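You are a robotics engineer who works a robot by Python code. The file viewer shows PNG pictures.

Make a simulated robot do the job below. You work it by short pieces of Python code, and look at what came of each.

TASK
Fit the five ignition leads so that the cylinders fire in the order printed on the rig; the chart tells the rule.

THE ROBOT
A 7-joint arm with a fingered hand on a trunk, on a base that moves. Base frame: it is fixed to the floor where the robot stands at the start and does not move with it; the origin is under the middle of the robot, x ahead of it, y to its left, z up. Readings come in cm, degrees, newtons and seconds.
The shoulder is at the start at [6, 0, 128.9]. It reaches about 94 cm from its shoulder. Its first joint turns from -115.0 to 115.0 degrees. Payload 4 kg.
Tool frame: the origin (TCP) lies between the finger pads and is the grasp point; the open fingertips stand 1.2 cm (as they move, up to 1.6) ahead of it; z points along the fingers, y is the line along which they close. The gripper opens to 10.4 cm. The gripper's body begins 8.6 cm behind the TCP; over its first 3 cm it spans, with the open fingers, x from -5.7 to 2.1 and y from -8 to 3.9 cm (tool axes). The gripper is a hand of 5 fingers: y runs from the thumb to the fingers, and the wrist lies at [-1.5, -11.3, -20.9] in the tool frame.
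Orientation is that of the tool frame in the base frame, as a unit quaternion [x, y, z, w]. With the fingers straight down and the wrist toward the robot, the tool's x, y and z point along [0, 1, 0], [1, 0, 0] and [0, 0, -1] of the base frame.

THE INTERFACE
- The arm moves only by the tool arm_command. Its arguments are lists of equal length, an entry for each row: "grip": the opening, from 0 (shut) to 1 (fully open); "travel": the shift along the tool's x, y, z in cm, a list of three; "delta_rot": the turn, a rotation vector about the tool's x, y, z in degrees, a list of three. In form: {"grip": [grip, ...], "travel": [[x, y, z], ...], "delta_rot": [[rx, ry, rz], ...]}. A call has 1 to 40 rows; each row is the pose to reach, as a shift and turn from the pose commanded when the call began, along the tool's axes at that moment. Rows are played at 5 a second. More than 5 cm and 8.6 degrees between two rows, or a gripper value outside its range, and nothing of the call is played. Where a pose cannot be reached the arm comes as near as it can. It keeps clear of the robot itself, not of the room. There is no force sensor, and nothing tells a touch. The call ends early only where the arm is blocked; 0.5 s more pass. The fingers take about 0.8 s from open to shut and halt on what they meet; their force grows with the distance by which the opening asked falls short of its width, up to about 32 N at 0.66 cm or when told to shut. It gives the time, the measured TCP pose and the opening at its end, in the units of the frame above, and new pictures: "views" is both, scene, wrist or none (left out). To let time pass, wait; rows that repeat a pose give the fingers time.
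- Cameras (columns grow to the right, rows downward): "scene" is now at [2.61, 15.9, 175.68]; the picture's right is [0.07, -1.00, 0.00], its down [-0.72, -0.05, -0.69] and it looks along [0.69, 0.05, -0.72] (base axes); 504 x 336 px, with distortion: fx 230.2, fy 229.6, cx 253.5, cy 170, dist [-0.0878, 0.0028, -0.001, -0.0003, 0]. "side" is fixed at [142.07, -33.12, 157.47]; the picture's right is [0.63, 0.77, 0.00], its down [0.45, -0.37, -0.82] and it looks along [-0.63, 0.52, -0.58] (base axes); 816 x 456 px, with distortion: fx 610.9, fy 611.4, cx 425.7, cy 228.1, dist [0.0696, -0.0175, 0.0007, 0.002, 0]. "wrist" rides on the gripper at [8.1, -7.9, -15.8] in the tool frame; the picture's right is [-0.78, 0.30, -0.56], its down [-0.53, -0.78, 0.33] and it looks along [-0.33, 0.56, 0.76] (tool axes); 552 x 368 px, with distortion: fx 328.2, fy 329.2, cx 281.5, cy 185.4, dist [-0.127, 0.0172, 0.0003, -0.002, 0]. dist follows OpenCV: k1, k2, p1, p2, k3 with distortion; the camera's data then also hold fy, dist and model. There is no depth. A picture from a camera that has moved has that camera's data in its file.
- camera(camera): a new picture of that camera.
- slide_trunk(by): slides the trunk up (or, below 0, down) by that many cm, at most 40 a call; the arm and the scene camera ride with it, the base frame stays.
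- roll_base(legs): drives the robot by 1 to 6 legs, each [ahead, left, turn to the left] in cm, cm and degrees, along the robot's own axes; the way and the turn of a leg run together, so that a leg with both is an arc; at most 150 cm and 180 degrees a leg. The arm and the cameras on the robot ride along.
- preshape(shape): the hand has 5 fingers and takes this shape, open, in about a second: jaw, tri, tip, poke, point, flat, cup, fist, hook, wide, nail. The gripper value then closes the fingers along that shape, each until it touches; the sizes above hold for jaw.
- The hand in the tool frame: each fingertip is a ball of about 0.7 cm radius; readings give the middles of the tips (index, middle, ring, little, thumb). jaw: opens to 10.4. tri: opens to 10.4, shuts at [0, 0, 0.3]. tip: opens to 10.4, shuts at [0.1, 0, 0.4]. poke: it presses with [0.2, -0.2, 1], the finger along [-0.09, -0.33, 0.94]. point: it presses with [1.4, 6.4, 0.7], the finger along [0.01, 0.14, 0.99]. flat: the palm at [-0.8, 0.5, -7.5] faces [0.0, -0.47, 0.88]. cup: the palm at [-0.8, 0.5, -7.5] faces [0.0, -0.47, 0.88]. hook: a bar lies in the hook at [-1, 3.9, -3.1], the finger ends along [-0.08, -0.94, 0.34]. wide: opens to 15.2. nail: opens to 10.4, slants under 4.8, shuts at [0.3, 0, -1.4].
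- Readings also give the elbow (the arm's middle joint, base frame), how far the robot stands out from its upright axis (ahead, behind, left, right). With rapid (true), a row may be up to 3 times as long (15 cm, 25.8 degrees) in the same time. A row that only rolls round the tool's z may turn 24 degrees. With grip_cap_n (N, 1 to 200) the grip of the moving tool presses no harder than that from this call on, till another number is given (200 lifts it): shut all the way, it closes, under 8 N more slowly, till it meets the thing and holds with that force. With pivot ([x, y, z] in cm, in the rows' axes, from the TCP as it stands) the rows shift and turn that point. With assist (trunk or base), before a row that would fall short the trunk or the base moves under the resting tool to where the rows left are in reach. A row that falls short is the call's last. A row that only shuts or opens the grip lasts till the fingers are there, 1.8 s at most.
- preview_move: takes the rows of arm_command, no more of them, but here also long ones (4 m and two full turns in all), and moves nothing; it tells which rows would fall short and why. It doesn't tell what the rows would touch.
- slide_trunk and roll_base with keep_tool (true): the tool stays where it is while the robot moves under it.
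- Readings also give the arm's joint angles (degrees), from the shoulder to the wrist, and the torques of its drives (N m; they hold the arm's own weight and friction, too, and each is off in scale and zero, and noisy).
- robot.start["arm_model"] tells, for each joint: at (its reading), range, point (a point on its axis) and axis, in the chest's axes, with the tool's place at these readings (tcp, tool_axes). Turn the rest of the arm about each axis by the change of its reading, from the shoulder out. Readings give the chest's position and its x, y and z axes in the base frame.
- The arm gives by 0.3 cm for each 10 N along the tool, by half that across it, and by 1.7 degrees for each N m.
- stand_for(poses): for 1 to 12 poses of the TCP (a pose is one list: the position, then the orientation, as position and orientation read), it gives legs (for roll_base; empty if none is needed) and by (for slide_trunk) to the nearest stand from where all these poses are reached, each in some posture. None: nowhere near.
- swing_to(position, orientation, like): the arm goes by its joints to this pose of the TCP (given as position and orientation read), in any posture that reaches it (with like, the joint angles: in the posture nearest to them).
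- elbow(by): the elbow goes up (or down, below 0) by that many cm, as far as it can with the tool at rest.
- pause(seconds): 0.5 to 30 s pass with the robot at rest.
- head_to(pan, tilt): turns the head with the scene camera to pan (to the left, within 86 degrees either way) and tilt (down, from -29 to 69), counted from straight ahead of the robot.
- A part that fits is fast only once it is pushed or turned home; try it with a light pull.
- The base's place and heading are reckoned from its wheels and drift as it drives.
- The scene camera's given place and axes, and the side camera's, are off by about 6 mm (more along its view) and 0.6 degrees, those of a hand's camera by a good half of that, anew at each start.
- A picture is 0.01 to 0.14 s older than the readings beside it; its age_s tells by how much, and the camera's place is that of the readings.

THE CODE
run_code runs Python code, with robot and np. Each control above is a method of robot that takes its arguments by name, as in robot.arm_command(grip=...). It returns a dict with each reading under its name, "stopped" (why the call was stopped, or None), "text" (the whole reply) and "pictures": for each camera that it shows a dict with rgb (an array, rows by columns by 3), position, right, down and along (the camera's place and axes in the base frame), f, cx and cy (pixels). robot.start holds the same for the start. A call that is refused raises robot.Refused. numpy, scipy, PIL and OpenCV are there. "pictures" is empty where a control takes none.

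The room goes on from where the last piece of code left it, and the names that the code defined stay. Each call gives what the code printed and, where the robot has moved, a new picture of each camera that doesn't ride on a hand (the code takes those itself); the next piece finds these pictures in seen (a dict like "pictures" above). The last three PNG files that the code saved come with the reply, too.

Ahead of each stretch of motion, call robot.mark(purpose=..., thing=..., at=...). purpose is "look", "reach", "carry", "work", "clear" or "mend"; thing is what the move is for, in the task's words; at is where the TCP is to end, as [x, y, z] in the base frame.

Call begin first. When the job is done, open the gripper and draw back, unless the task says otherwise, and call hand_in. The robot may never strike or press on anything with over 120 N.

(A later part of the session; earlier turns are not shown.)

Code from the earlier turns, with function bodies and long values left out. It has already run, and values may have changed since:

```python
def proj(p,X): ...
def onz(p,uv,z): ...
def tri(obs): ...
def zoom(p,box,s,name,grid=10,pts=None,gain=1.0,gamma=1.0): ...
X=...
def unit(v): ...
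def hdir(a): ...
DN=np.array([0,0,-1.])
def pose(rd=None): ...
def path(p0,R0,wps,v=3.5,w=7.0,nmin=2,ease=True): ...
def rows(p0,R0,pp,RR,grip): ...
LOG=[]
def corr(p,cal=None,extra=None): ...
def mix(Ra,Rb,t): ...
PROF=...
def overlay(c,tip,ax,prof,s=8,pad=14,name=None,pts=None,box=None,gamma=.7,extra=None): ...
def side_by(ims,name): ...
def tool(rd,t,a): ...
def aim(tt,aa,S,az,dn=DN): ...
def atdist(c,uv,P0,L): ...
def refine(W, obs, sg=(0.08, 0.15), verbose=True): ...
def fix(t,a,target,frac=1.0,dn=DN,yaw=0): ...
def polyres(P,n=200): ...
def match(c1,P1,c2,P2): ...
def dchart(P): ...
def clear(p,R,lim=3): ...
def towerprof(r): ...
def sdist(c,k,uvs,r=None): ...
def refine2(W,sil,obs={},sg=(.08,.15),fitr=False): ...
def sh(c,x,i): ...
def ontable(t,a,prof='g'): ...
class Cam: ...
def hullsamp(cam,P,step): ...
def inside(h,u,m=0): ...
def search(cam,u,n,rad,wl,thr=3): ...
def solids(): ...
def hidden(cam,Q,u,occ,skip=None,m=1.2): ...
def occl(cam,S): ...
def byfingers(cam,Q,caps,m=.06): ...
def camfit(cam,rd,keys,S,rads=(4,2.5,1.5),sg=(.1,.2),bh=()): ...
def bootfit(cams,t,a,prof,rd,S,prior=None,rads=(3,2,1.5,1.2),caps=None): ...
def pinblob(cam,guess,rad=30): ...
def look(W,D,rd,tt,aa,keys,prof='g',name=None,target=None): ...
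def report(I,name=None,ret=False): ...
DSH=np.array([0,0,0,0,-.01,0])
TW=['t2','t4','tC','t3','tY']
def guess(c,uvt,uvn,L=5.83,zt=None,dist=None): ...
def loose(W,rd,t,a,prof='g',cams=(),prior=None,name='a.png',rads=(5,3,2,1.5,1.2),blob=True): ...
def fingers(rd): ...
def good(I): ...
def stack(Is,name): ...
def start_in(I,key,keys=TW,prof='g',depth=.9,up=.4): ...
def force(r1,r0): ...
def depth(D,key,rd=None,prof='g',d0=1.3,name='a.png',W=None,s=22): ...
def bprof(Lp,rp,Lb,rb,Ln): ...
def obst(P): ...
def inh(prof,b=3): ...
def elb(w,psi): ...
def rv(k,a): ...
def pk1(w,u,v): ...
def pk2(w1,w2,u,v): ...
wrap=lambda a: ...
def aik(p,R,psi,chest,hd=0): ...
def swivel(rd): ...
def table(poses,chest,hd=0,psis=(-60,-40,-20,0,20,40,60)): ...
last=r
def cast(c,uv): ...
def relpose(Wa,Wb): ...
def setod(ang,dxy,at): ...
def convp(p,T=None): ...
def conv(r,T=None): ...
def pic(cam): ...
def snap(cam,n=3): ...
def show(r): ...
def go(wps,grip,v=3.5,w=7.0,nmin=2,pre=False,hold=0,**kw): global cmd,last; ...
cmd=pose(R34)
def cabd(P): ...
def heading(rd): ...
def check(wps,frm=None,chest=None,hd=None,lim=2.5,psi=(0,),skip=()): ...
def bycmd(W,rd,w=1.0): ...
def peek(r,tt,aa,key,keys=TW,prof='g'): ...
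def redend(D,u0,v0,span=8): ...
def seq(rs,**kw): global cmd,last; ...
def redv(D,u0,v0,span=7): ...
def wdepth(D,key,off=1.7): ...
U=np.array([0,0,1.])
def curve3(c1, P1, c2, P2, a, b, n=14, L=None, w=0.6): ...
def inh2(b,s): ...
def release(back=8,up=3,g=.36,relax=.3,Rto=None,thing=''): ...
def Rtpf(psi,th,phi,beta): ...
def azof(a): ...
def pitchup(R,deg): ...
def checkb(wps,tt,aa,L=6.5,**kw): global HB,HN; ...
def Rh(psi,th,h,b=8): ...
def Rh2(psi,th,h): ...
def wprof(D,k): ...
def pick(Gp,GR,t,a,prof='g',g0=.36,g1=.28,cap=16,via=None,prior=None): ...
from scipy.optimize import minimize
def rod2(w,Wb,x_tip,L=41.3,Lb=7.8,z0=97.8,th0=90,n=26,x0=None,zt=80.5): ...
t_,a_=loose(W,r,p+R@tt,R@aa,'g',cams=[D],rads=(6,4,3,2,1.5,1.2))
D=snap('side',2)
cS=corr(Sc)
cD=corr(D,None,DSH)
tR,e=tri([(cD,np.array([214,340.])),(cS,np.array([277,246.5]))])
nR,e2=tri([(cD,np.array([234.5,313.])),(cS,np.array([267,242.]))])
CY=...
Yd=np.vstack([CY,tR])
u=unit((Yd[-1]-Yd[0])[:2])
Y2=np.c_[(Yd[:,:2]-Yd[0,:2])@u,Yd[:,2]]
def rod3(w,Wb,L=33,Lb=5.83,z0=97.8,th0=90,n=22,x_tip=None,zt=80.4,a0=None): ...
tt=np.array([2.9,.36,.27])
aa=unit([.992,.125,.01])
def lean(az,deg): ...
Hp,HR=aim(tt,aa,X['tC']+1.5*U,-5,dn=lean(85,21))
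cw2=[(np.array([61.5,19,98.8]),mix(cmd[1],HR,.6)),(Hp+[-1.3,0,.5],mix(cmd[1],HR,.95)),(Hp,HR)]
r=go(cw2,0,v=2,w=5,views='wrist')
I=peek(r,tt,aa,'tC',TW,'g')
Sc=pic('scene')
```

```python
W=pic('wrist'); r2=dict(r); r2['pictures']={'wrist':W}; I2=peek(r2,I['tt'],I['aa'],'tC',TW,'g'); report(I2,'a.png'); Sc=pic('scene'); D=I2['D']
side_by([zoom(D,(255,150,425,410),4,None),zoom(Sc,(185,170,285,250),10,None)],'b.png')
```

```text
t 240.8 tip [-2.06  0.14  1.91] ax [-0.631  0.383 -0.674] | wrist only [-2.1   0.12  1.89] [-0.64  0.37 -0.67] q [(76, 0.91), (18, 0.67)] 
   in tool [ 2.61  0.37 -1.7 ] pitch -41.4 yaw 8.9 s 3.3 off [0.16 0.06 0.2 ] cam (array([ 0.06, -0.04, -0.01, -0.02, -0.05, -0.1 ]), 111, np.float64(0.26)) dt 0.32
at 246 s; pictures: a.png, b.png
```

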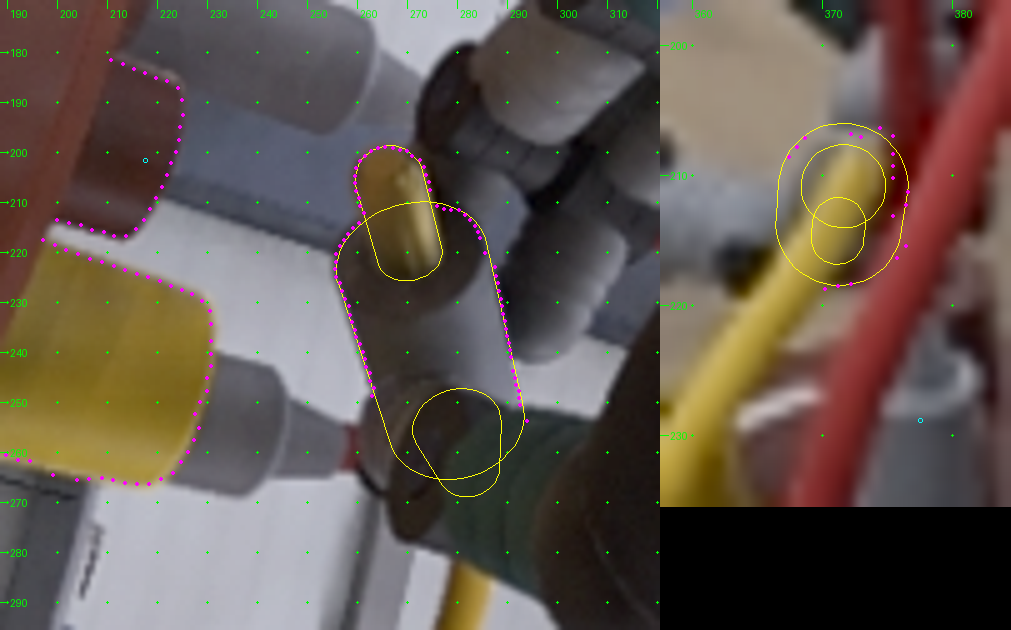

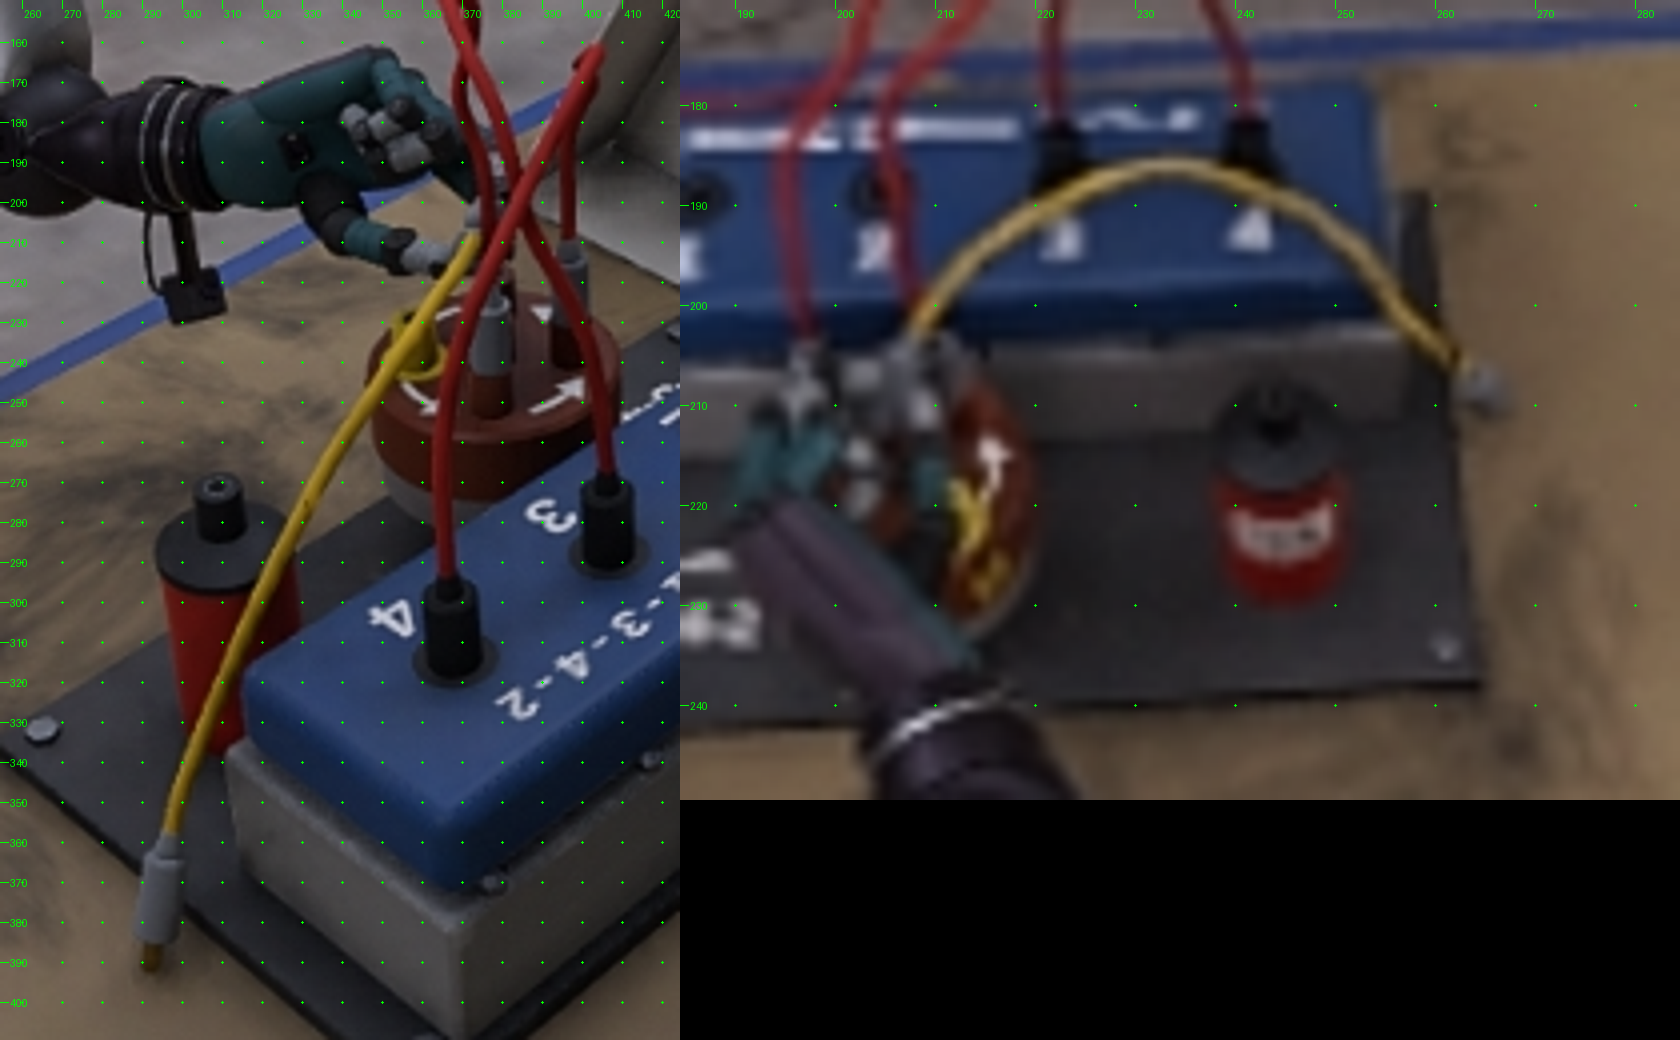

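```python
for r_ in LOG:
    if r_['t']<96: 
        R_=pose(r_)[1]; print(r_['t'],r_.get('shape'),r_['gripper_width'],np.round(r_['position'],1).tolist(),'x',R_[:,0].round(2).tolist(),[r_['fingertips'][i] for i in (0,1,4)])
W=pic('wrist'); r2=dict(r); r2['pictures']={'wrist':W}; I3=peek(r2,I2['tt'],I2['aa'],'tC',TW,'g'); report(I3)
print(robot.camera(camera='wrist')['text'][:600])
```

```text
4.3 tip 6.28 [49.1, 6.2, 102.1] x [-0.13, 0.92, 0.36] [[0.02, 3.79, 0.41], [-0.92, -0.39, -4.71], [-0.08, -3.86, 0.28]]
7.1 tip 3.81 [52.2, 28.4, 85.4] x [-0.2, 0.79, 0.57] [[-0.02, 2.68, 0.4], [-0.92, -0.39, -4.71], [0.05, -2.71, 0.28]]
8.5 tip 3.64 [51.9, 28.4, 81.5] x [-0.19, 0.77, 0.61] [[-0.04, 2.4, 0.39], [-0.92, -0.39, -4.71], [-0.1, -2.47, 0.3]]
10.6 tip 1.13 [51.9, 28.4, 81.5] x [-0.19, 0.77, 0.61] [[0.08, 1.06, 0.29], [-0.78, -0.29, -5.28], [0.04, -1.18, 0.21]]
13.8 tip 1.09 [57.0, 24.6, 98.1] x [-0.7, 0.69, -0.2] [[0.08, 1.06, 0.29], [-0.83, -0.33, -5.8], [0.41, -1.02, 0.07]]
21.4 tip 0.0 [68.0, 21.3, 99.3] x [-0.42, -0.01, -0.91] [[0.32, -0.5, 0.12], [-0.84, -0.4, -4.68], [-0.75, -0.1, 0.05]]
32.0 tri 4.06 [61.7, 30.8, 92.7] x [-0.07, 0.98, 0.18] [[0.87, 2.74, 0.38], [-0.83, 2.79, 0.42], [-0.04, -3.0, 0.35]]
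33.5 tri 3.52 [62.6, 30.5, 89.0] x [-0.09, 0.98, 0.17] [[0.77, 2.51, 0.37], [-0.89, 2.49, 0.31], [-0.04, -2.58, 0.3]]
35.2 tri 1.29 [62.6, 30.5, 89.0] x [-0.09, 0.98, 0.17] [[0.94, 1.46, 0.35], [-0.86, 1.43, 0.34], [0.02, -1.25, 0.32]]
39.1 tri 1.18 [68.3, 21.1, 98.8] x [-0.56, 0.12, -0.82] [[0.81, 1.2, 0.27], [-0.82, 1.36, 0.31], [0.17, -1.16, 0.31]]
43.6 tri 0.85 [67.9, 21.3, 97.5] x [-0.65, 0.01, -0.76] [[0.79, 0.82, 0.33], [-0.91, 1.36, 0.4], [0.3, -0.87, 0.17]]
47.4 tri 0.7 [67.9, 21.3, 97.6] x [-0.65, 0.01, -0.76] [[0.82, 0.9, 0.43], [-0.93, 1.34, 0.37], [0.21, -0.93, 0.28]]
60.3 tri 4.05 [53.0, 27.1, 89.0] x [-0.18, 0.98, 0.09] [[0.9, 2.85, 0.41], [-0.8, 2.79, 0.44], [-0.03, -2.75, 0.27]]
62.9 tri 3.17 [61.9, 34.5, 85.9] x [0.28, 0.92, 0.26] [[0.86, 2.24, 0.52], [-0.91, 2.22, 0.41], [-0.02, -2.4, 0.32]]
64.3 tri 2.73 [61.0, 35.7, 83.3] x [0.28, 0.92, 0.25] [[0.86, 2.24, 0.52], [-0.93, 2.1, 0.4], [-0.04, -2.25, 0.24]]
65.6 tri 1.18 [60.9, 35.8, 83.0] x [0.28, 0.92, 0.25] [[0.98, 1.19, 0.39], [-0.88, 1.18, 0.25], [0.01, -1.31, 0.29]]
71.6 tri 0.89 [68.4, 21.2, 98.6] x [-0.04, 0.03, -1.0] [[0.94, 1.04, 0.23], [-0.62, 1.18, 0.36], [-0.09, -1.27, 0.22]]
76.0 tri 0.68 [68.2, 21.3, 97.3] x [0.03, 0.09, -1.0] [[0.79, 1.31, 0.45], [-1.18, 0.93, 0.28], [0.43, -1.19, 0.32]]
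81.4 tri 0.01 [68.0, 21.0, 96.9] x [-0.0, 0.05, -1.0] [[1.48, 0.71, 0.55], [-0.54, 0.85, 0.39], [-0.45, -1.07, 0.25]]
86.4 tri 0.01 [53.0, 25.4, 82.2] x [-0.14, 0.99, 0.05] [[0.97, 0.92, 0.59], [-0.96, 0.67, 0.42], [-0.45, -1.27, 0.33]]
87.7 tri 4.39 [52.9, 25.7, 81.8] x [-0.14, 0.99, 0.05] [[0.94, 2.96, 0.36], [-0.77, 2.94, 0.37], [-0.06, -2.92, 0.33]]
90.4 tri 3.17 [51.9, 27.0, 81.8] x [-0.51, 0.8, -0.33] [[0.92, 2.16, 0.41], [-0.89, 2.25, 0.41], [0.04, -2.37, 0.35]]
92.3 tri 3.53 [50.6, 28.7, 82.4] x [-0.69, 0.49, -0.54] [[0.88, 2.35, 0.41], [-0.91, 2.39, 0.47], [-0.03, -2.52, 0.34]]
93.4 tri 2.75 [50.5, 28.9, 82.1] x [-0.69, 0.49, -0.54] [[0.92, 1.92, 0.35], [-0.95, 1.89, 0.26], [0.0, -1.87, 0.18]]
94.7 tri 1.28 [50.5, 28.9, 82.1] x [-0.69, 0.49, -0.54] [[0.84, 1.25, 0.45], [-0.79, 1.21, 0.41], [-0.03, -1.5, 0.32]]
t 240.8 tip [-2.59  0.34  2.92] ax [-0.849  0.449 -0.278] | wrist only [-2.84  0.21  2.69] [-0.85  0.41 -0.34] q [(74, 0.73), (11, 0.73)] 
   in tool [ 1.68  0.74 -2.3 ] pitch -67.2 yaw 17.2 s 3.15 off [0.51 0.01 0.22] cam (array([ 0.05, -0.05,  0.03, -0.01, -0.06, -0.12]), 111, np.float64(0.29)) dt 0.32
taken
at 249 s; pictures: none, as the robot has not moved
```

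```python
p,R=cmd
Rv=Rtpf(100,0,25,5); Rset=Rtpf(105,0,0,-25)
wps=[(np.array([62,15,102.]),mix(R,Rv,.12)),(np.array([59,5,113.]),mix(R,Rv,.6)),(np.array([60,-10,120.]),Rv),(np.array([57,6,116.]),Rtpf(102,0,15,0)),(np.array([53,19,103.]),Rtpf(105,0,4,-15)),(np.array([51,24.5,89.]),Rset),(np.array([50.5,25,84.]),Rset)]
check(wps,lim=3,psi=(-20,0,20))
pp,RR=path(p,R,wps,3.5,7); txt=robot.preview_move(**rows(p,R,pp,RR,0))['text']; print(len(pp),txt[:200])
if 'every row is in reach' in txt:
    robot.mark(purpose='mend',thing="lay the yellow lead down again, clear of the coil",at=[50.5,25,82])
    r=go(wps,0,v=3.5,w=7,views='wrist'); W=r['pictures']['wrist']; D=pic('side')
    side_by([zoom(W,(100,100,450,368),3,None),zoom(D,(170,170,420,380),4,None)],'a.png')
```

```text
32 rows, margin 10 {'table': (2.4, 'itip', 31), 't3': (2.3, 'ttip', 0), 't4': (2.2, 'itip', 0), 'cabA': (2.8, 'itip', 0), 'cabB': (2.9, 'ttip', 0)}
32 every row is in reach
fingertips at the last pose, as now bent (base frame): [[51.7, 25.6, 83.3], [50.8, 23.9, 84.5], [50.1, 25.1, 90.9], [50.1, 24.2, 92.0], [49.5, 24.3, 83.8]]
t 259.5 pos [50.33, 24.84, 83.86] w 0.43  q [-69, 83, 2, 64, 114, -51, -82] elbow [32.0, 11.0, 133.0] tips [[1.07, 1.23, 0.49], [-0.97, -0.18, -0.1], [-0.12, -1.05, 0.3]] err [-0.17 -0.16 -0.14] [-0.2  0.1 -0. ]
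at 260 s; pictures: scene, side
```

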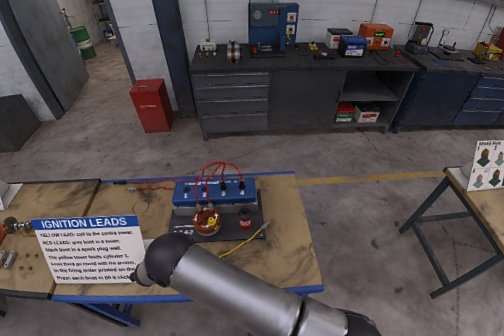

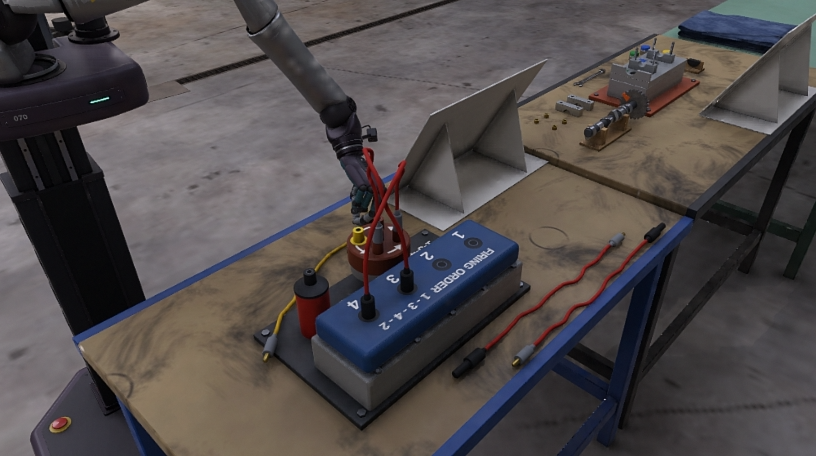

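```python
W=pic('wrist'); D=snap('side',2); Sc=snap('scene',2)
side_by([zoom(W,(100,100,450,368),2.5,None),zoom(D,(235,200,400,380),4,None)],'a2.png'); zoom(Sc,(170,195,290,275),8,'b2.png')
```

```text
at 262 s; pictures: a2.png, b2.png
```

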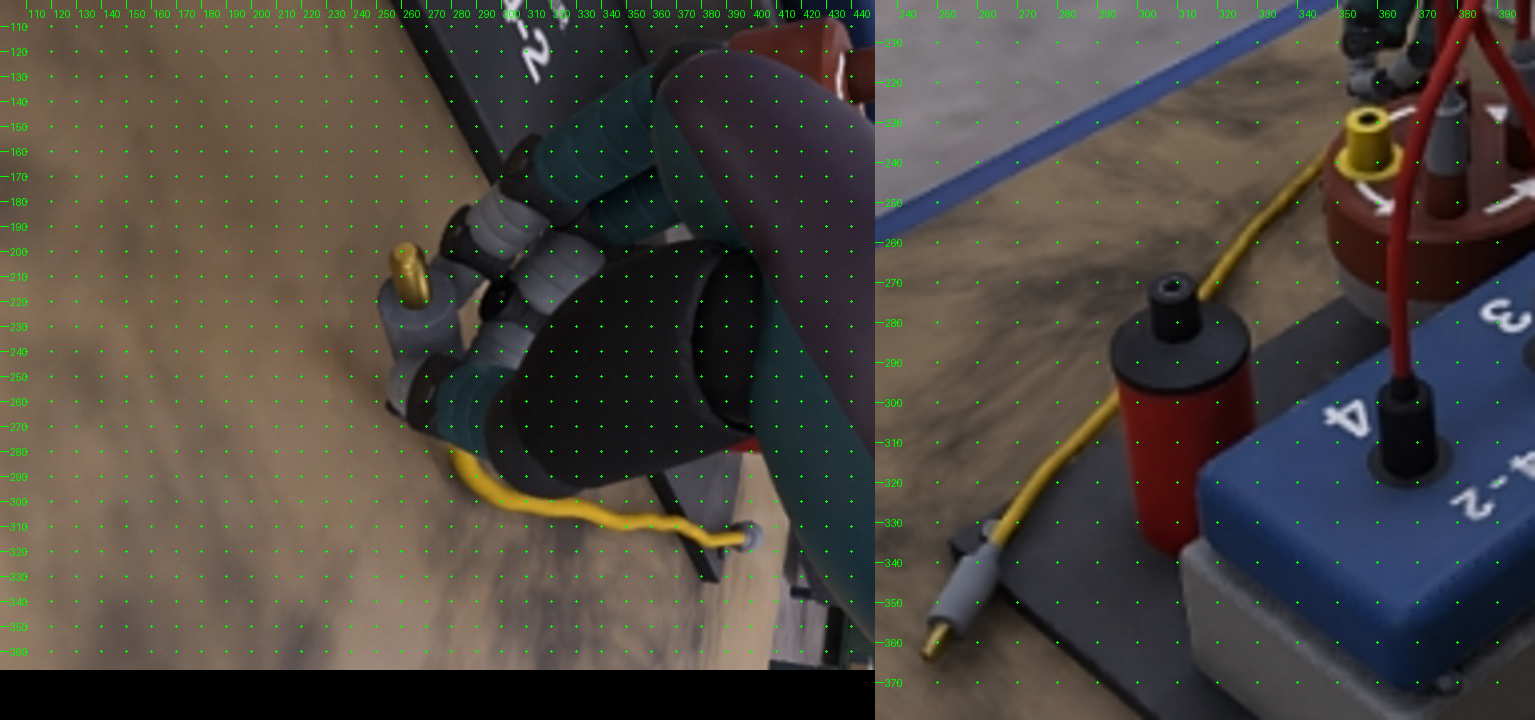

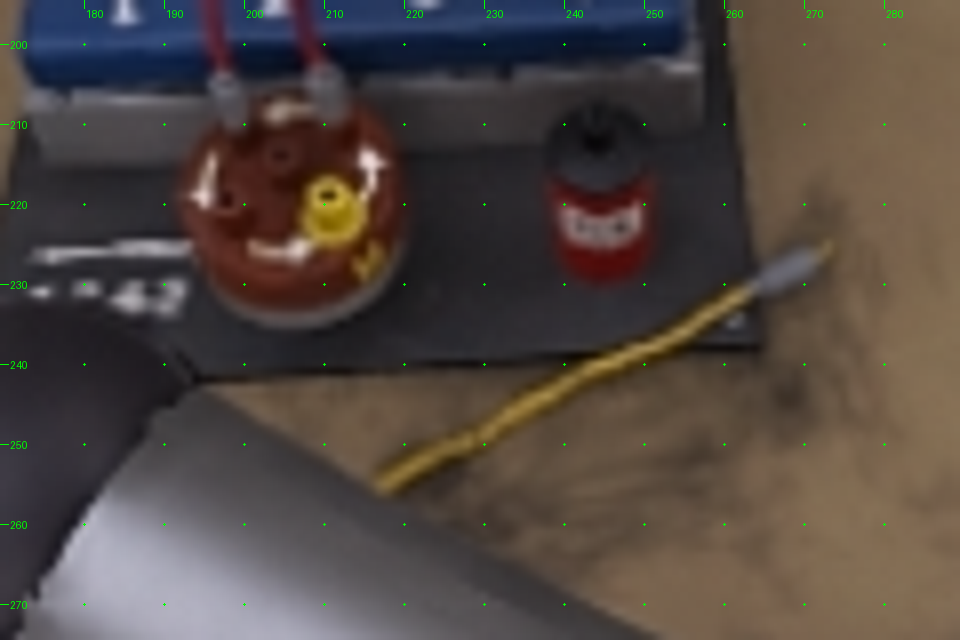

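```python
p,R=cmd
R1=Rtpf(110,0,0,-18); p1=np.array([50.5,25,81.8]); print(clear(p1,R1))
pp,RR=path(p,R,[(p1,R1)],v=.9,w=5); rs=[(a,b,0) for a,b in zip(pp,RR)]+[(p1,R1,0),(p1,R1,.2),(p1,R1,.42)]
pp,RR=path(p1,R1,[(p1+[0,-.5,3.5],R1),(p1+[1,-4,9],Rtpf(92,0,0,-3))],v=2.2,w=6,ease=False); rs+=[(a,b,.42) for a,b in zip(pp,RR)]
r=seq(rs,views='wrist'); W=bycmd(r['pictures']['wrist'],r,.5); D=snap('side',2); Sc=snap('scene',2)
side_by([zoom(W,(0,0,552,368),1.7,None,grid=20),zoom(D,(215,200,400,390),4,None)],'a.png')
```

```text
{'table': (0.2, 'itip')}
t 266.8 pos [51.46, 21.01, 90.75] w 4.44  q [-68, 65, -6, 90, 106, -30, -50] elbow [31.0, 8.0, 143.0] tips [[0.97, 2.92, 0.43], [-0.88, 2.85, 0.4], [-0.11, -3.03, 0.28]] err [-0.04  0.01 -0.05] [ 0.2 -0.   0.1]
at 267 s; pictures: scene, side, a.png
```

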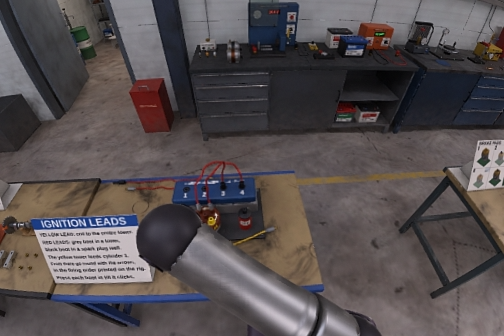

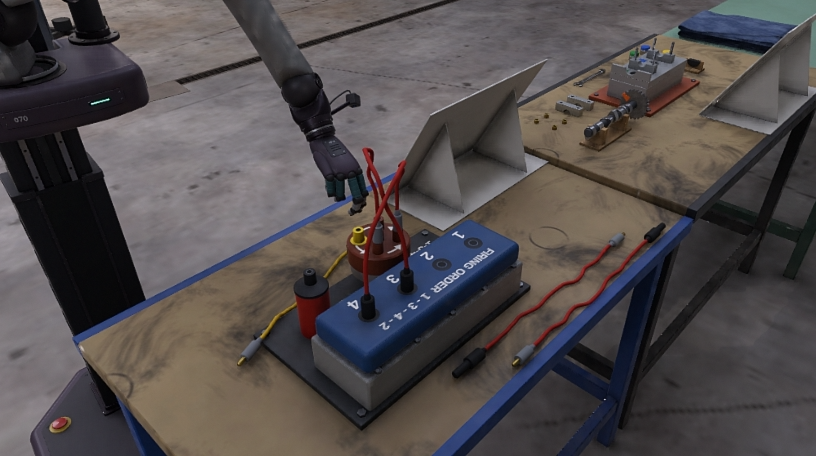

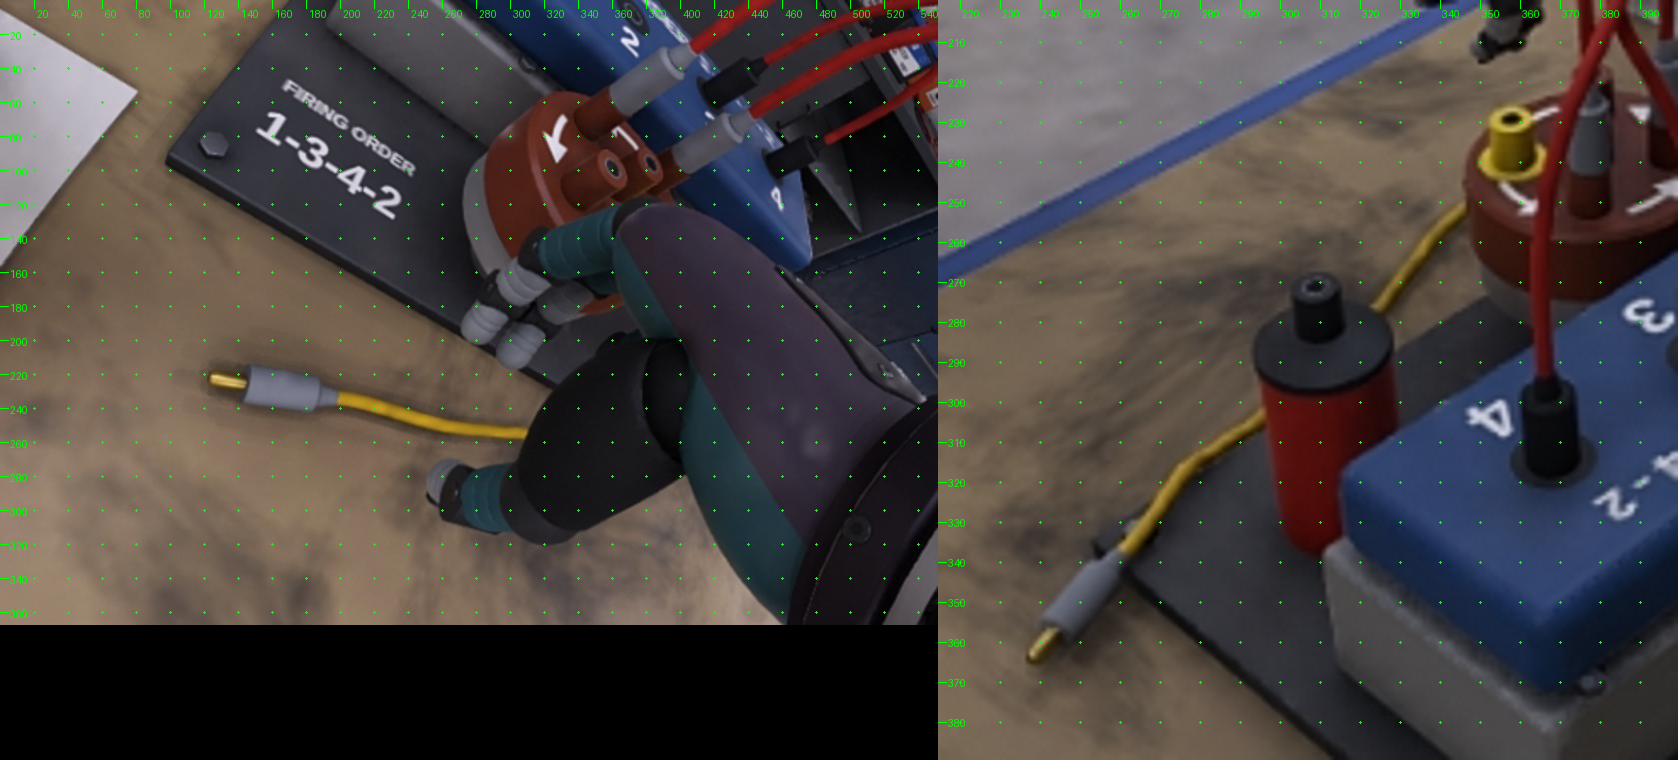

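```python
cS=corr(Sc); cD=corr(D,None,DSH)
t0=onz(cD,np.array([237.5,364.]),80.6); n0s=atdist(cD,np.array([260.5,337.]),t0,5.83); print(t0,n0s,[proj(cS,x).round(1) for x in [t0]+n0s])
n0=min(n0s,key=lambda x:abs(x[2]-82))
c=Cam(cD); cs=Cam(cS)
tK,aK,q=bootfit([c,cs],t0,unit(t0-n0),'g',last,{},None,rads=(1.6,1.5,1.2)); print(tK.round(2),aK.round(3),q,azof(aK),np.degrees(np.arcsin(-aK[2])),ontable(tK,aK))
side_by([overlay(c.out(),tK,aK,PROF['g'],s=12,pad=10,pts=c.pts),overlay(cs.out(),tK,aK,PROF['g'],s=16,pad=10,pts=cs.pts)],'a.png')
cW=corr(W); tL=onz(cW,np.array([122,222.]),81.07); print(tL)
ps=azof(aK); th=np.degrees(np.arcsin(-aK[2])); B=6; tt,aa=inh2(B,3.15)
for phi in (0,-10,-20):
    GR=Rtpf(ps,th,phi,B); Gp=tK-GR@tt; print(phi,Gp.round(1),clear(Gp,GR)); table({'g':(Gp,GR)},last['chest position'])
tt2,aa2=inh2(0,3.15)
for tau in (45,20,0):
    R_=Rtpf(-52,90-tau,-90,0); p_=X['coil']+.35*(R_@aa2)-(0 if tau else 1.2)*U-R_@tt2; print(tau,p_.round(1),clear(p_,R_)); table({'c':(p_,R_)},last['chest position'])
```

```text
[ 68.12812822 -12.14715191  80.6       ] [array([66.14948799, -6.80727845, 81.84885318]), array([68.59232923, -7.6441057 , 84.27368919])] [array([275.9, 229.7]), array([264.1, 231.7]), array([266.4, 224.2])]
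[ 68.79 -12.38  81.14] [ 0.351 -0.912 -0.211] [(72, 0.88), (17, 0.94)] -68.95356794385955 12.174007728740648 [np.float64(4.17399286611186)]
[50.31193878 28.44203596 81.07      ]
0 [67.7 -9.5 82.1] {'table': (0.7, 'itip'), 'plate': (1.4, 'mtip')}
g      [19, 21, 2, 1, 7, 23, 19] best q [ -26.   98.  -37.   37. -141.  -91.  -21.] psi0 q [-14.  94.  -0.  37.   1.  87. 171.]
-10 [67.7 -9.5 82.1] {'table': (0.4, 'itip'), 'plate': (1.2, 'mtip')}
g      [34, 22, 2, 1, 11, 28, 32] best q [ 10.  97.  54.  54. 122. -81.  14.] psi0 q [-14.  85.  -0.  54.   3.  68. 170.]
-20 [67.6 -9.6 82.1] {'table': (0.1, 'itip'), 'plate': (1.1, 'mtip')}
g      [46, 26, 3, 3, 16, 35, 43] best q [ 16.  94.  53.  67. 117. -68.  21.] psi0 q [-13.  80.  -0.  67.   6.  52. 169.]
45 [68.2  3.5 95.9] {'coil': (1.1, 'idip'), 'coilT': (0.9, 'itip')}
c      [50, 50, 50, 50, 41, 30, 21] best q [ 32.  90.  47. 102. 103.  18.  32.] psi0 q [ -10.   71.   -0.  102.  -59.  -61. -122.]
20 [68.8  2.7 96.6] {'coil': (2.4, 'idip'), 'coilT': (1.1, 'itip')}
c      [57, 57, 54, 40, 26, 15, 7] best q [35. 94. 46. 94. 64. 32. 86.] psi0 q [ -5.  77.  -0.  94. 109.  75.  83.]
0 [69.4  1.9 95.5] {'coil': (2.2, 'idip'), 'coilT': (0.3, 'itip')}
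c      [54, 54, 41, 27, 15, 5, -1] best q [24. 92. 31. 85. 77. 60. 99.] psi0 q [ -2.  85.  -0.  85. 107.  87. 100.]
at 267 s; pictures: a.png
```

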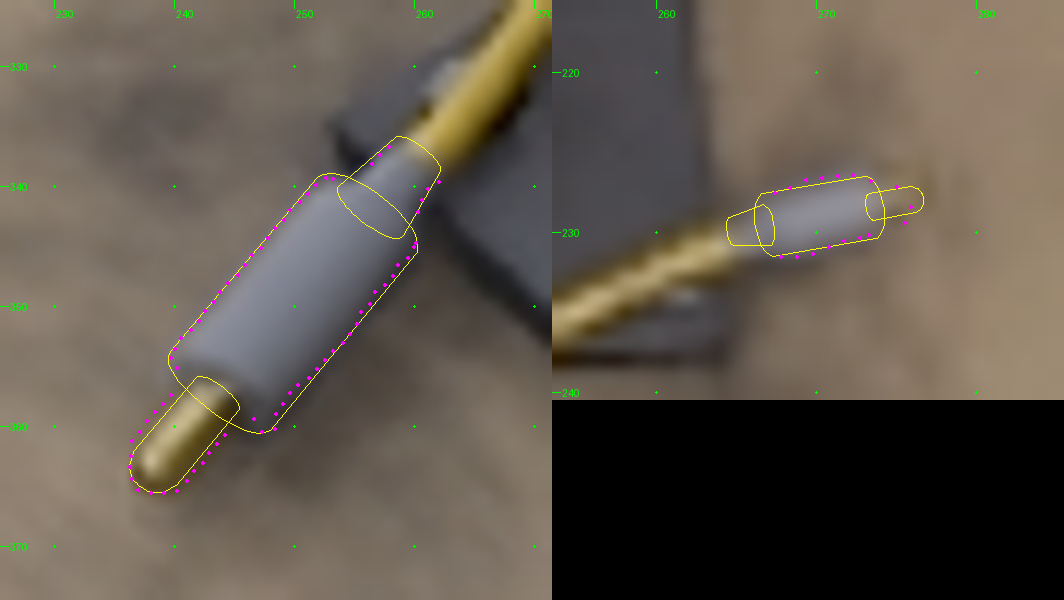

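```python
GR=Rtpf(ps,th,-14,B); Gp=tK-GR@tt; p,R=cmd
def coilpose(tau,psi=-52,tt=tt2,aa=aa2,dep=0,S=None):
    a=lean(psi,tau); hz=psi+90
    return aim(tt,aa,(X['coil'] if S is None else S)-dep*U+.35*a,hz,dn=a)
rwA=[(np.array([55,10,97.]),Rtpf(45,2,-4,B)),(np.array([60,-2,96.]),Rtpf(-15,6,-10,B)),(np.array([65.5,-9,90.]),Rtpf(ps+5,th,-14,B)),(Gp-4.5*GR[:,2],GR)]
cw=[(Gp+[-.3,0,3],Rtpf(ps,th-4,-22,B)),(np.array([65,-7.5,90.]),Rtpf(-66,3,-55,B)),(np.array([63.5,-2,95.5]),Rtpf(-60,18,-82,B-3)),(np.array([65.5,4,98.]),Rtpf(-53,40,-90,0)),coilpose(45,dep=-1)]
checkb(rwA+[(Gp,GR)],tt,aa,L=1,psi=(-40,-20,0,20,40),lim=3); checkb(cw,tt,aa,L=5,frm=(Gp,GR),psi=(-40,-20,0,20,40),lim=3)
def prev(wps,frm=None,g=.3,v=4.5,w=8):
    pp,RR=path(*(frm or cmd),wps,v,w); print(len(pp),robot.preview_move(**rows(*cmd,pp,RR,g))['text'][:900])
prev(rwA+[(Gp,GR)]); prev(rwA+[(Gp,GR)]+cw[:3],w=8.2,v=4.7) if len(path(*cmd,rwA+[(Gp,GR)]+cw[:3],4.7,8.2)[0])<=40 else print('long')
print([j['range'] for j in robot.start['arm_model']['joints']] if 'joints' in robot.start['arm_model'] else robot.start['arm_model'].keys())
```

```text
28 rows, margin 29 {'table': (0.3, 'itip', 27), 'plate': (1.1, 'body0', 27)}
17 rows, margin 32 {'table': (1.2, 'itip', 0), 'coil': (2.1, 'idip', 16), 'coilT': (0.5, 'stem0', 16), 'plate': (1.1, 'body1', 0)}
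24 every row is in reach
fingertips at the last pose, as now bent (base frame): [[65.3, -11.5, 80.8], [64.7, -9.8, 81.0], [66.4, -8.3, 87.8], [66.0, -7.4, 88.6], [70.4, -8.8, 82.4]]
33 every row is in reach
fingertips at the last pose, as now bent (base frame): [[63.5, -2.3, 92.4], [62.7, -0.8, 92.9], [57.8, -3.1, 97.7], [56.8, -2.4, 98.2], [64.5, -2.7, 98.3]]
dict_keys(['at', 'range', 'point', 'axis', 'slides', 'tcp', 'tool_axes'])
at 267 s; pictures: scene, side
```

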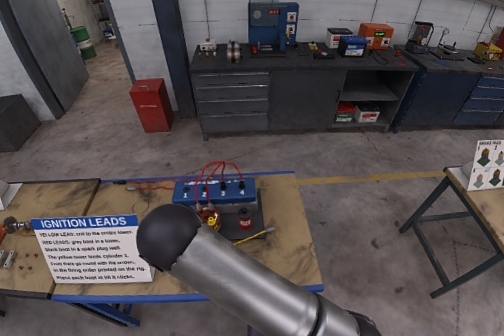

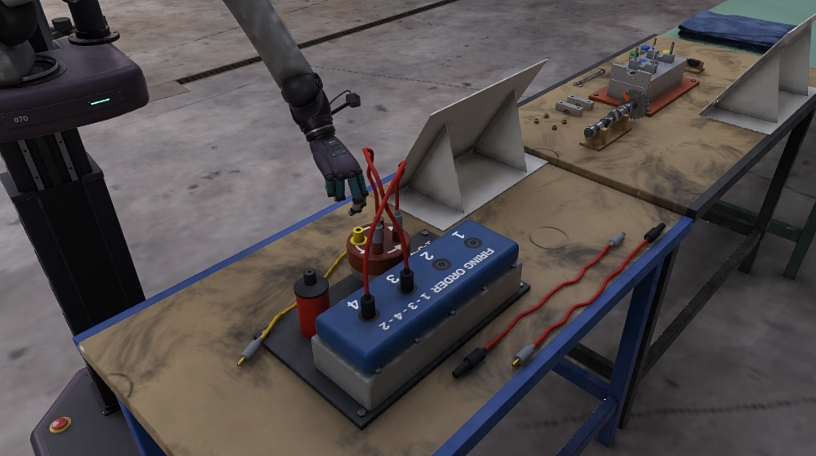

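```python
robot.mark(purpose='reach',thing="yellow lead's right boot, for the coil",at=Gp.round(1).tolist())
r=go(rwA,[.42,.38,.34],v=3.5,w=8,views='wrist'); W=bycmd(r['pictures']['wrist'],r,.5); D=pic('side')
tK2,aK2=loose(W,r,tK,aK,'g',cams=[D],rads=(8,6,4,3,2,1.5,1.2)); print(azof(aK2),np.degrees(np.arcsin(-aK2[2])))
```

```text
t 272.1 pos [66.85, -10.48, 86.16] w 3.58  q [8, 82, 36, 68, 141, -67, 12] elbow [54.0, -26.0, 134.0] tips [[0.96, 2.47, 0.46], [-0.89, 2.54, 0.4], [0.07, -2.56, 0.24]] err [ 0.06 -0.11 -0.24] [ 0.  -0.1  0. ]
boot [ 69.11 -12.37  81.45] [ 0.429 -0.893 -0.137] [(98, 0.99), (64, 0.84)] table 0.61 | in tool [ 3.04 -0.39  4.63] [ 0.994 -0.095  0.052] at x=0 [ 0.   -0.1   4.47] s 3.06
-64.32922463946163 7.869958879924928
at 272 s; pictures: scene, side, a.png
```

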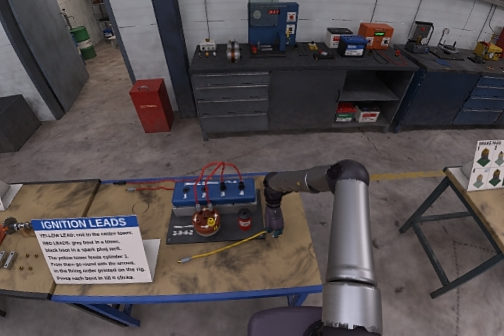

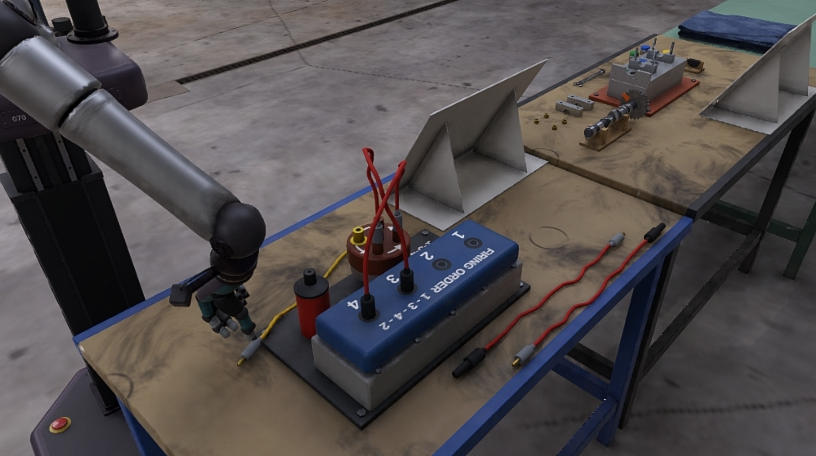

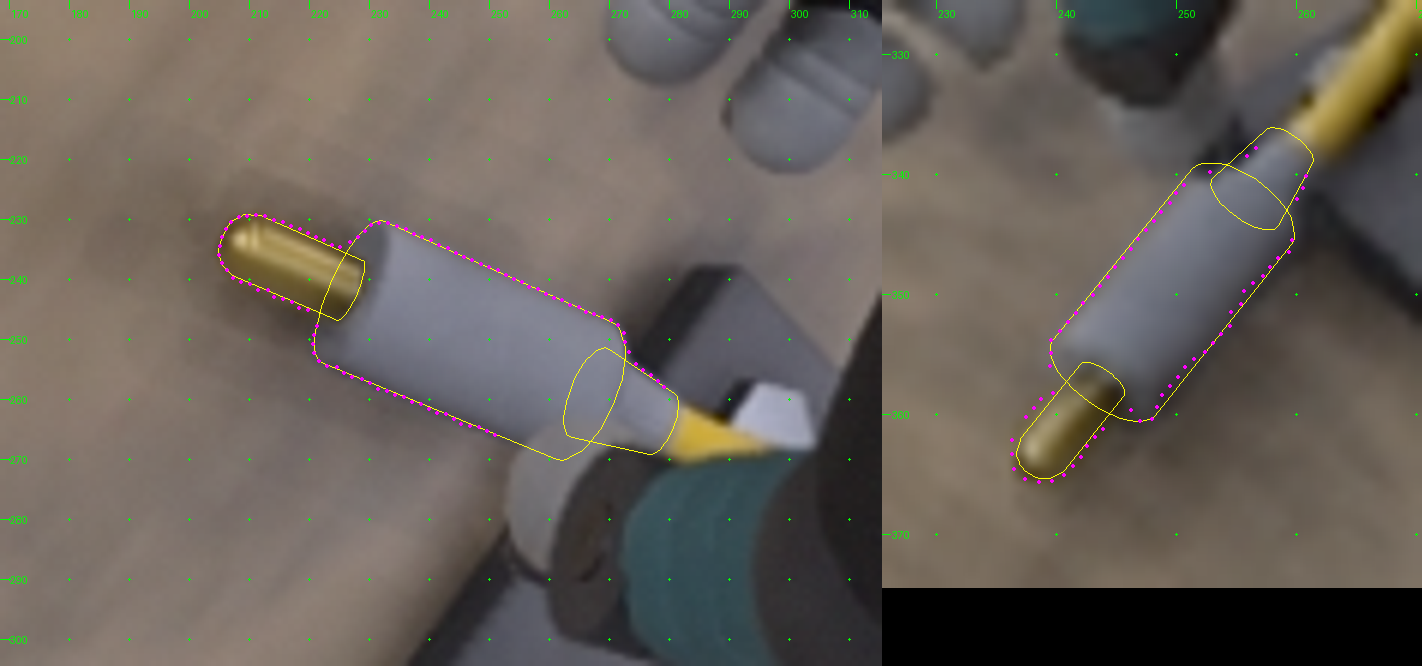

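```python
tK,aK=tK2+.12*cmd[1][:,2],aK2; ps=azof(aK); th=np.degrees(np.arcsin(-aK[2])); B=5; tt,aa=inh2(B,3.2)
GR=Rtpf(ps,th,-15,B); Gp=tK-GR@tt; print(clear(Gp,GR))
cw=[(Gp+[-.3,0,3],Rtpf(ps,th-4,-24,B)),(np.array([65,-7.5,90.]),Rtpf(-64,3,-57,B)),(np.array([63.5,-2,95.5]),Rtpf(-59,18,-83,B-2)),(np.array([65.5,4,98.]),Rtpf(-53,40,-90,0)),coilpose(45,dep=-1)]
prev([(Gp,GR)]+cw+[coilpose(45),coilpose(20),coilpose(0,dep=2.5)],v=3.5,w=7)
robot.mark(purpose='reach',thing="yellow lead's right boot, for the coil",at=Gp.round(1).tolist())
```

```text
{'table': (0.3, 'itip'), 'plate': (1.3, 'mtip')}
25 every row is in reach
fingertips at the last pose, as now bent (base frame): [[68.2, 3.8, 93.3], [68.2, 3.8, 95.1], [65.4, -2.4, 96.7], [65.0, -2.9, 97.8], [71.3, -0.3, 94.2]]
at 272 s; pictures: scene, side
```

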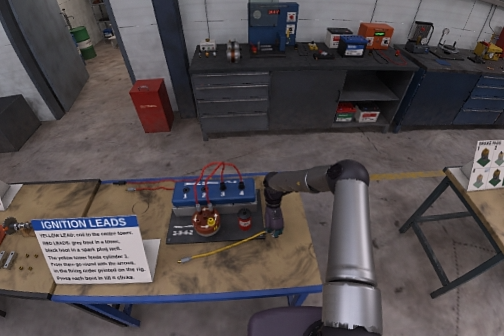

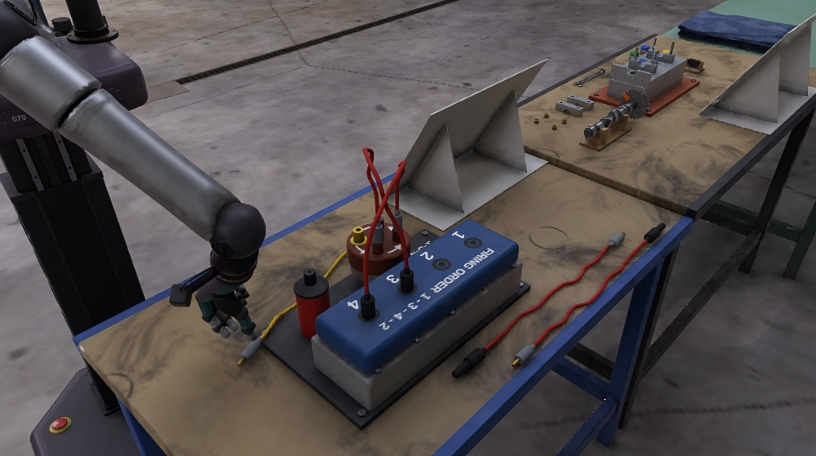

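```python
r,W,(t_,a_)=pick(Gp,GR,tK,aK,g0=.34,g1=.26,cap=18,via=Gp-1.8*GR[:,2]); Wg=W
```

```text
t 275.4 pos [67.71, -9.63, 81.93] w 1.4  q [3, 88, 34, 62, 137, -66, 11] elbow [54.0, -24.0, 130.0] tips [[0.88, 1.21, 0.26], [-0.85, 1.27, 0.38], [-0.01, -1.3, 0.27]] err [ 0.01 -0.09 -0.11] [-0.1  0.1 -0.1]
boot [ 69.21 -12.45  82.31] [ 0.439 -0.898  0.023] [(79, 0.97)] table 1.12 | in tool [ 3.17 -0.34 -0.47] [ 0.997 -0.049 -0.065] at x=0 [ 0.   -0.18 -0.27] s 3.18
at 275 s; pictures: scene, side, a.png
```

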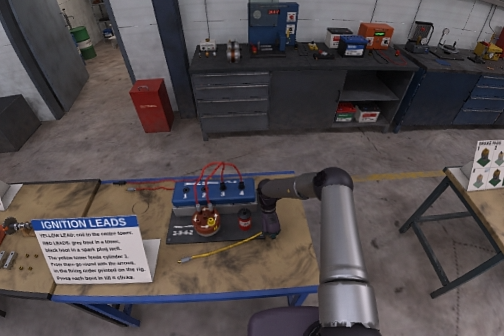

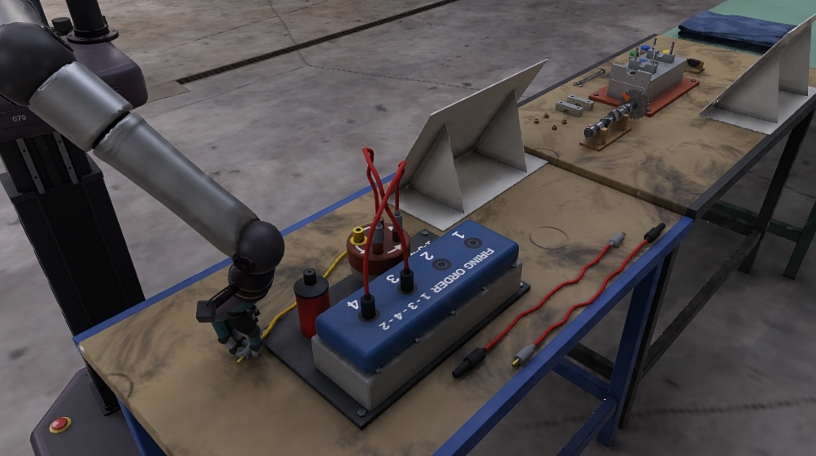

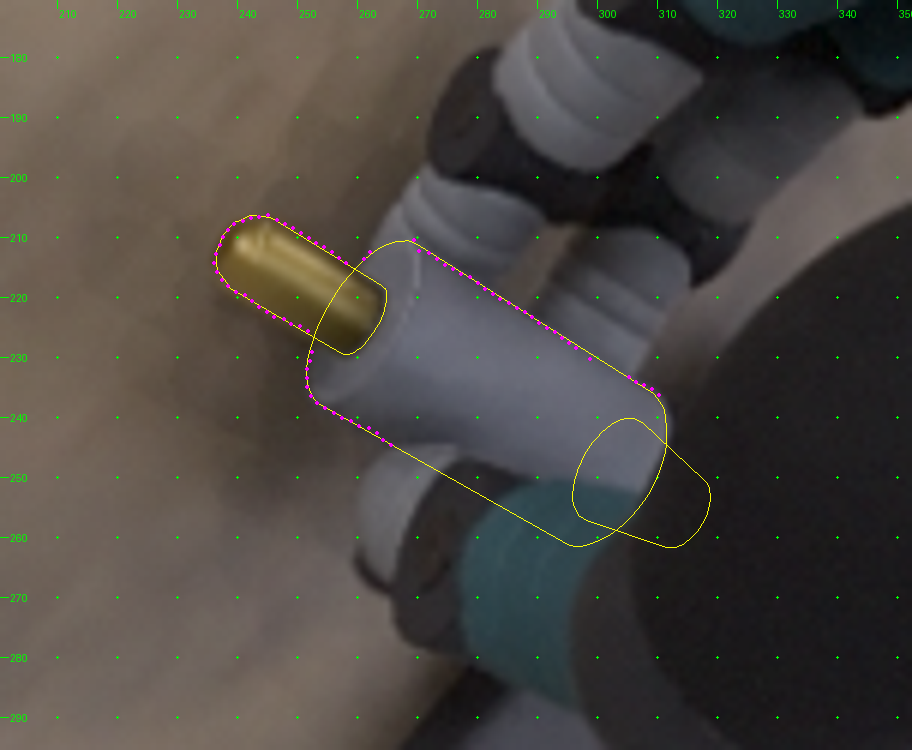

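```python
r2=dict(r); r2['pictures']={'wrist':pic('wrist')}; p,R=pose(r)
I=peek(r2,R.T@(t_-p)+[0,.1,.2],R.T@a_,'coil',[],'g'); report(I,'a.png')
side_by([zoom(w_,(200,160,350,290),5,None,gamma=.7) for w_ in (Wg,r2['pictures']['wrist'])],'b.png')
```

```text
t 275.4 tip [ -0.54 -14.46 -12.03] ax [ 0.435 -0.9   -0.012] | wrist only [ -0.45 -14.51 -11.78] [ 0.44 -0.9   0.02] q [(78, 0.95), (33, 0.88)] 
   in tool [ 3.11 -0.12 -0.06] pitch -1.9 yaw -2.0 s 3.12 off [-0.01  0.02 -0.25] cam None dt 0.22
at 275 s; pictures: b.png
```

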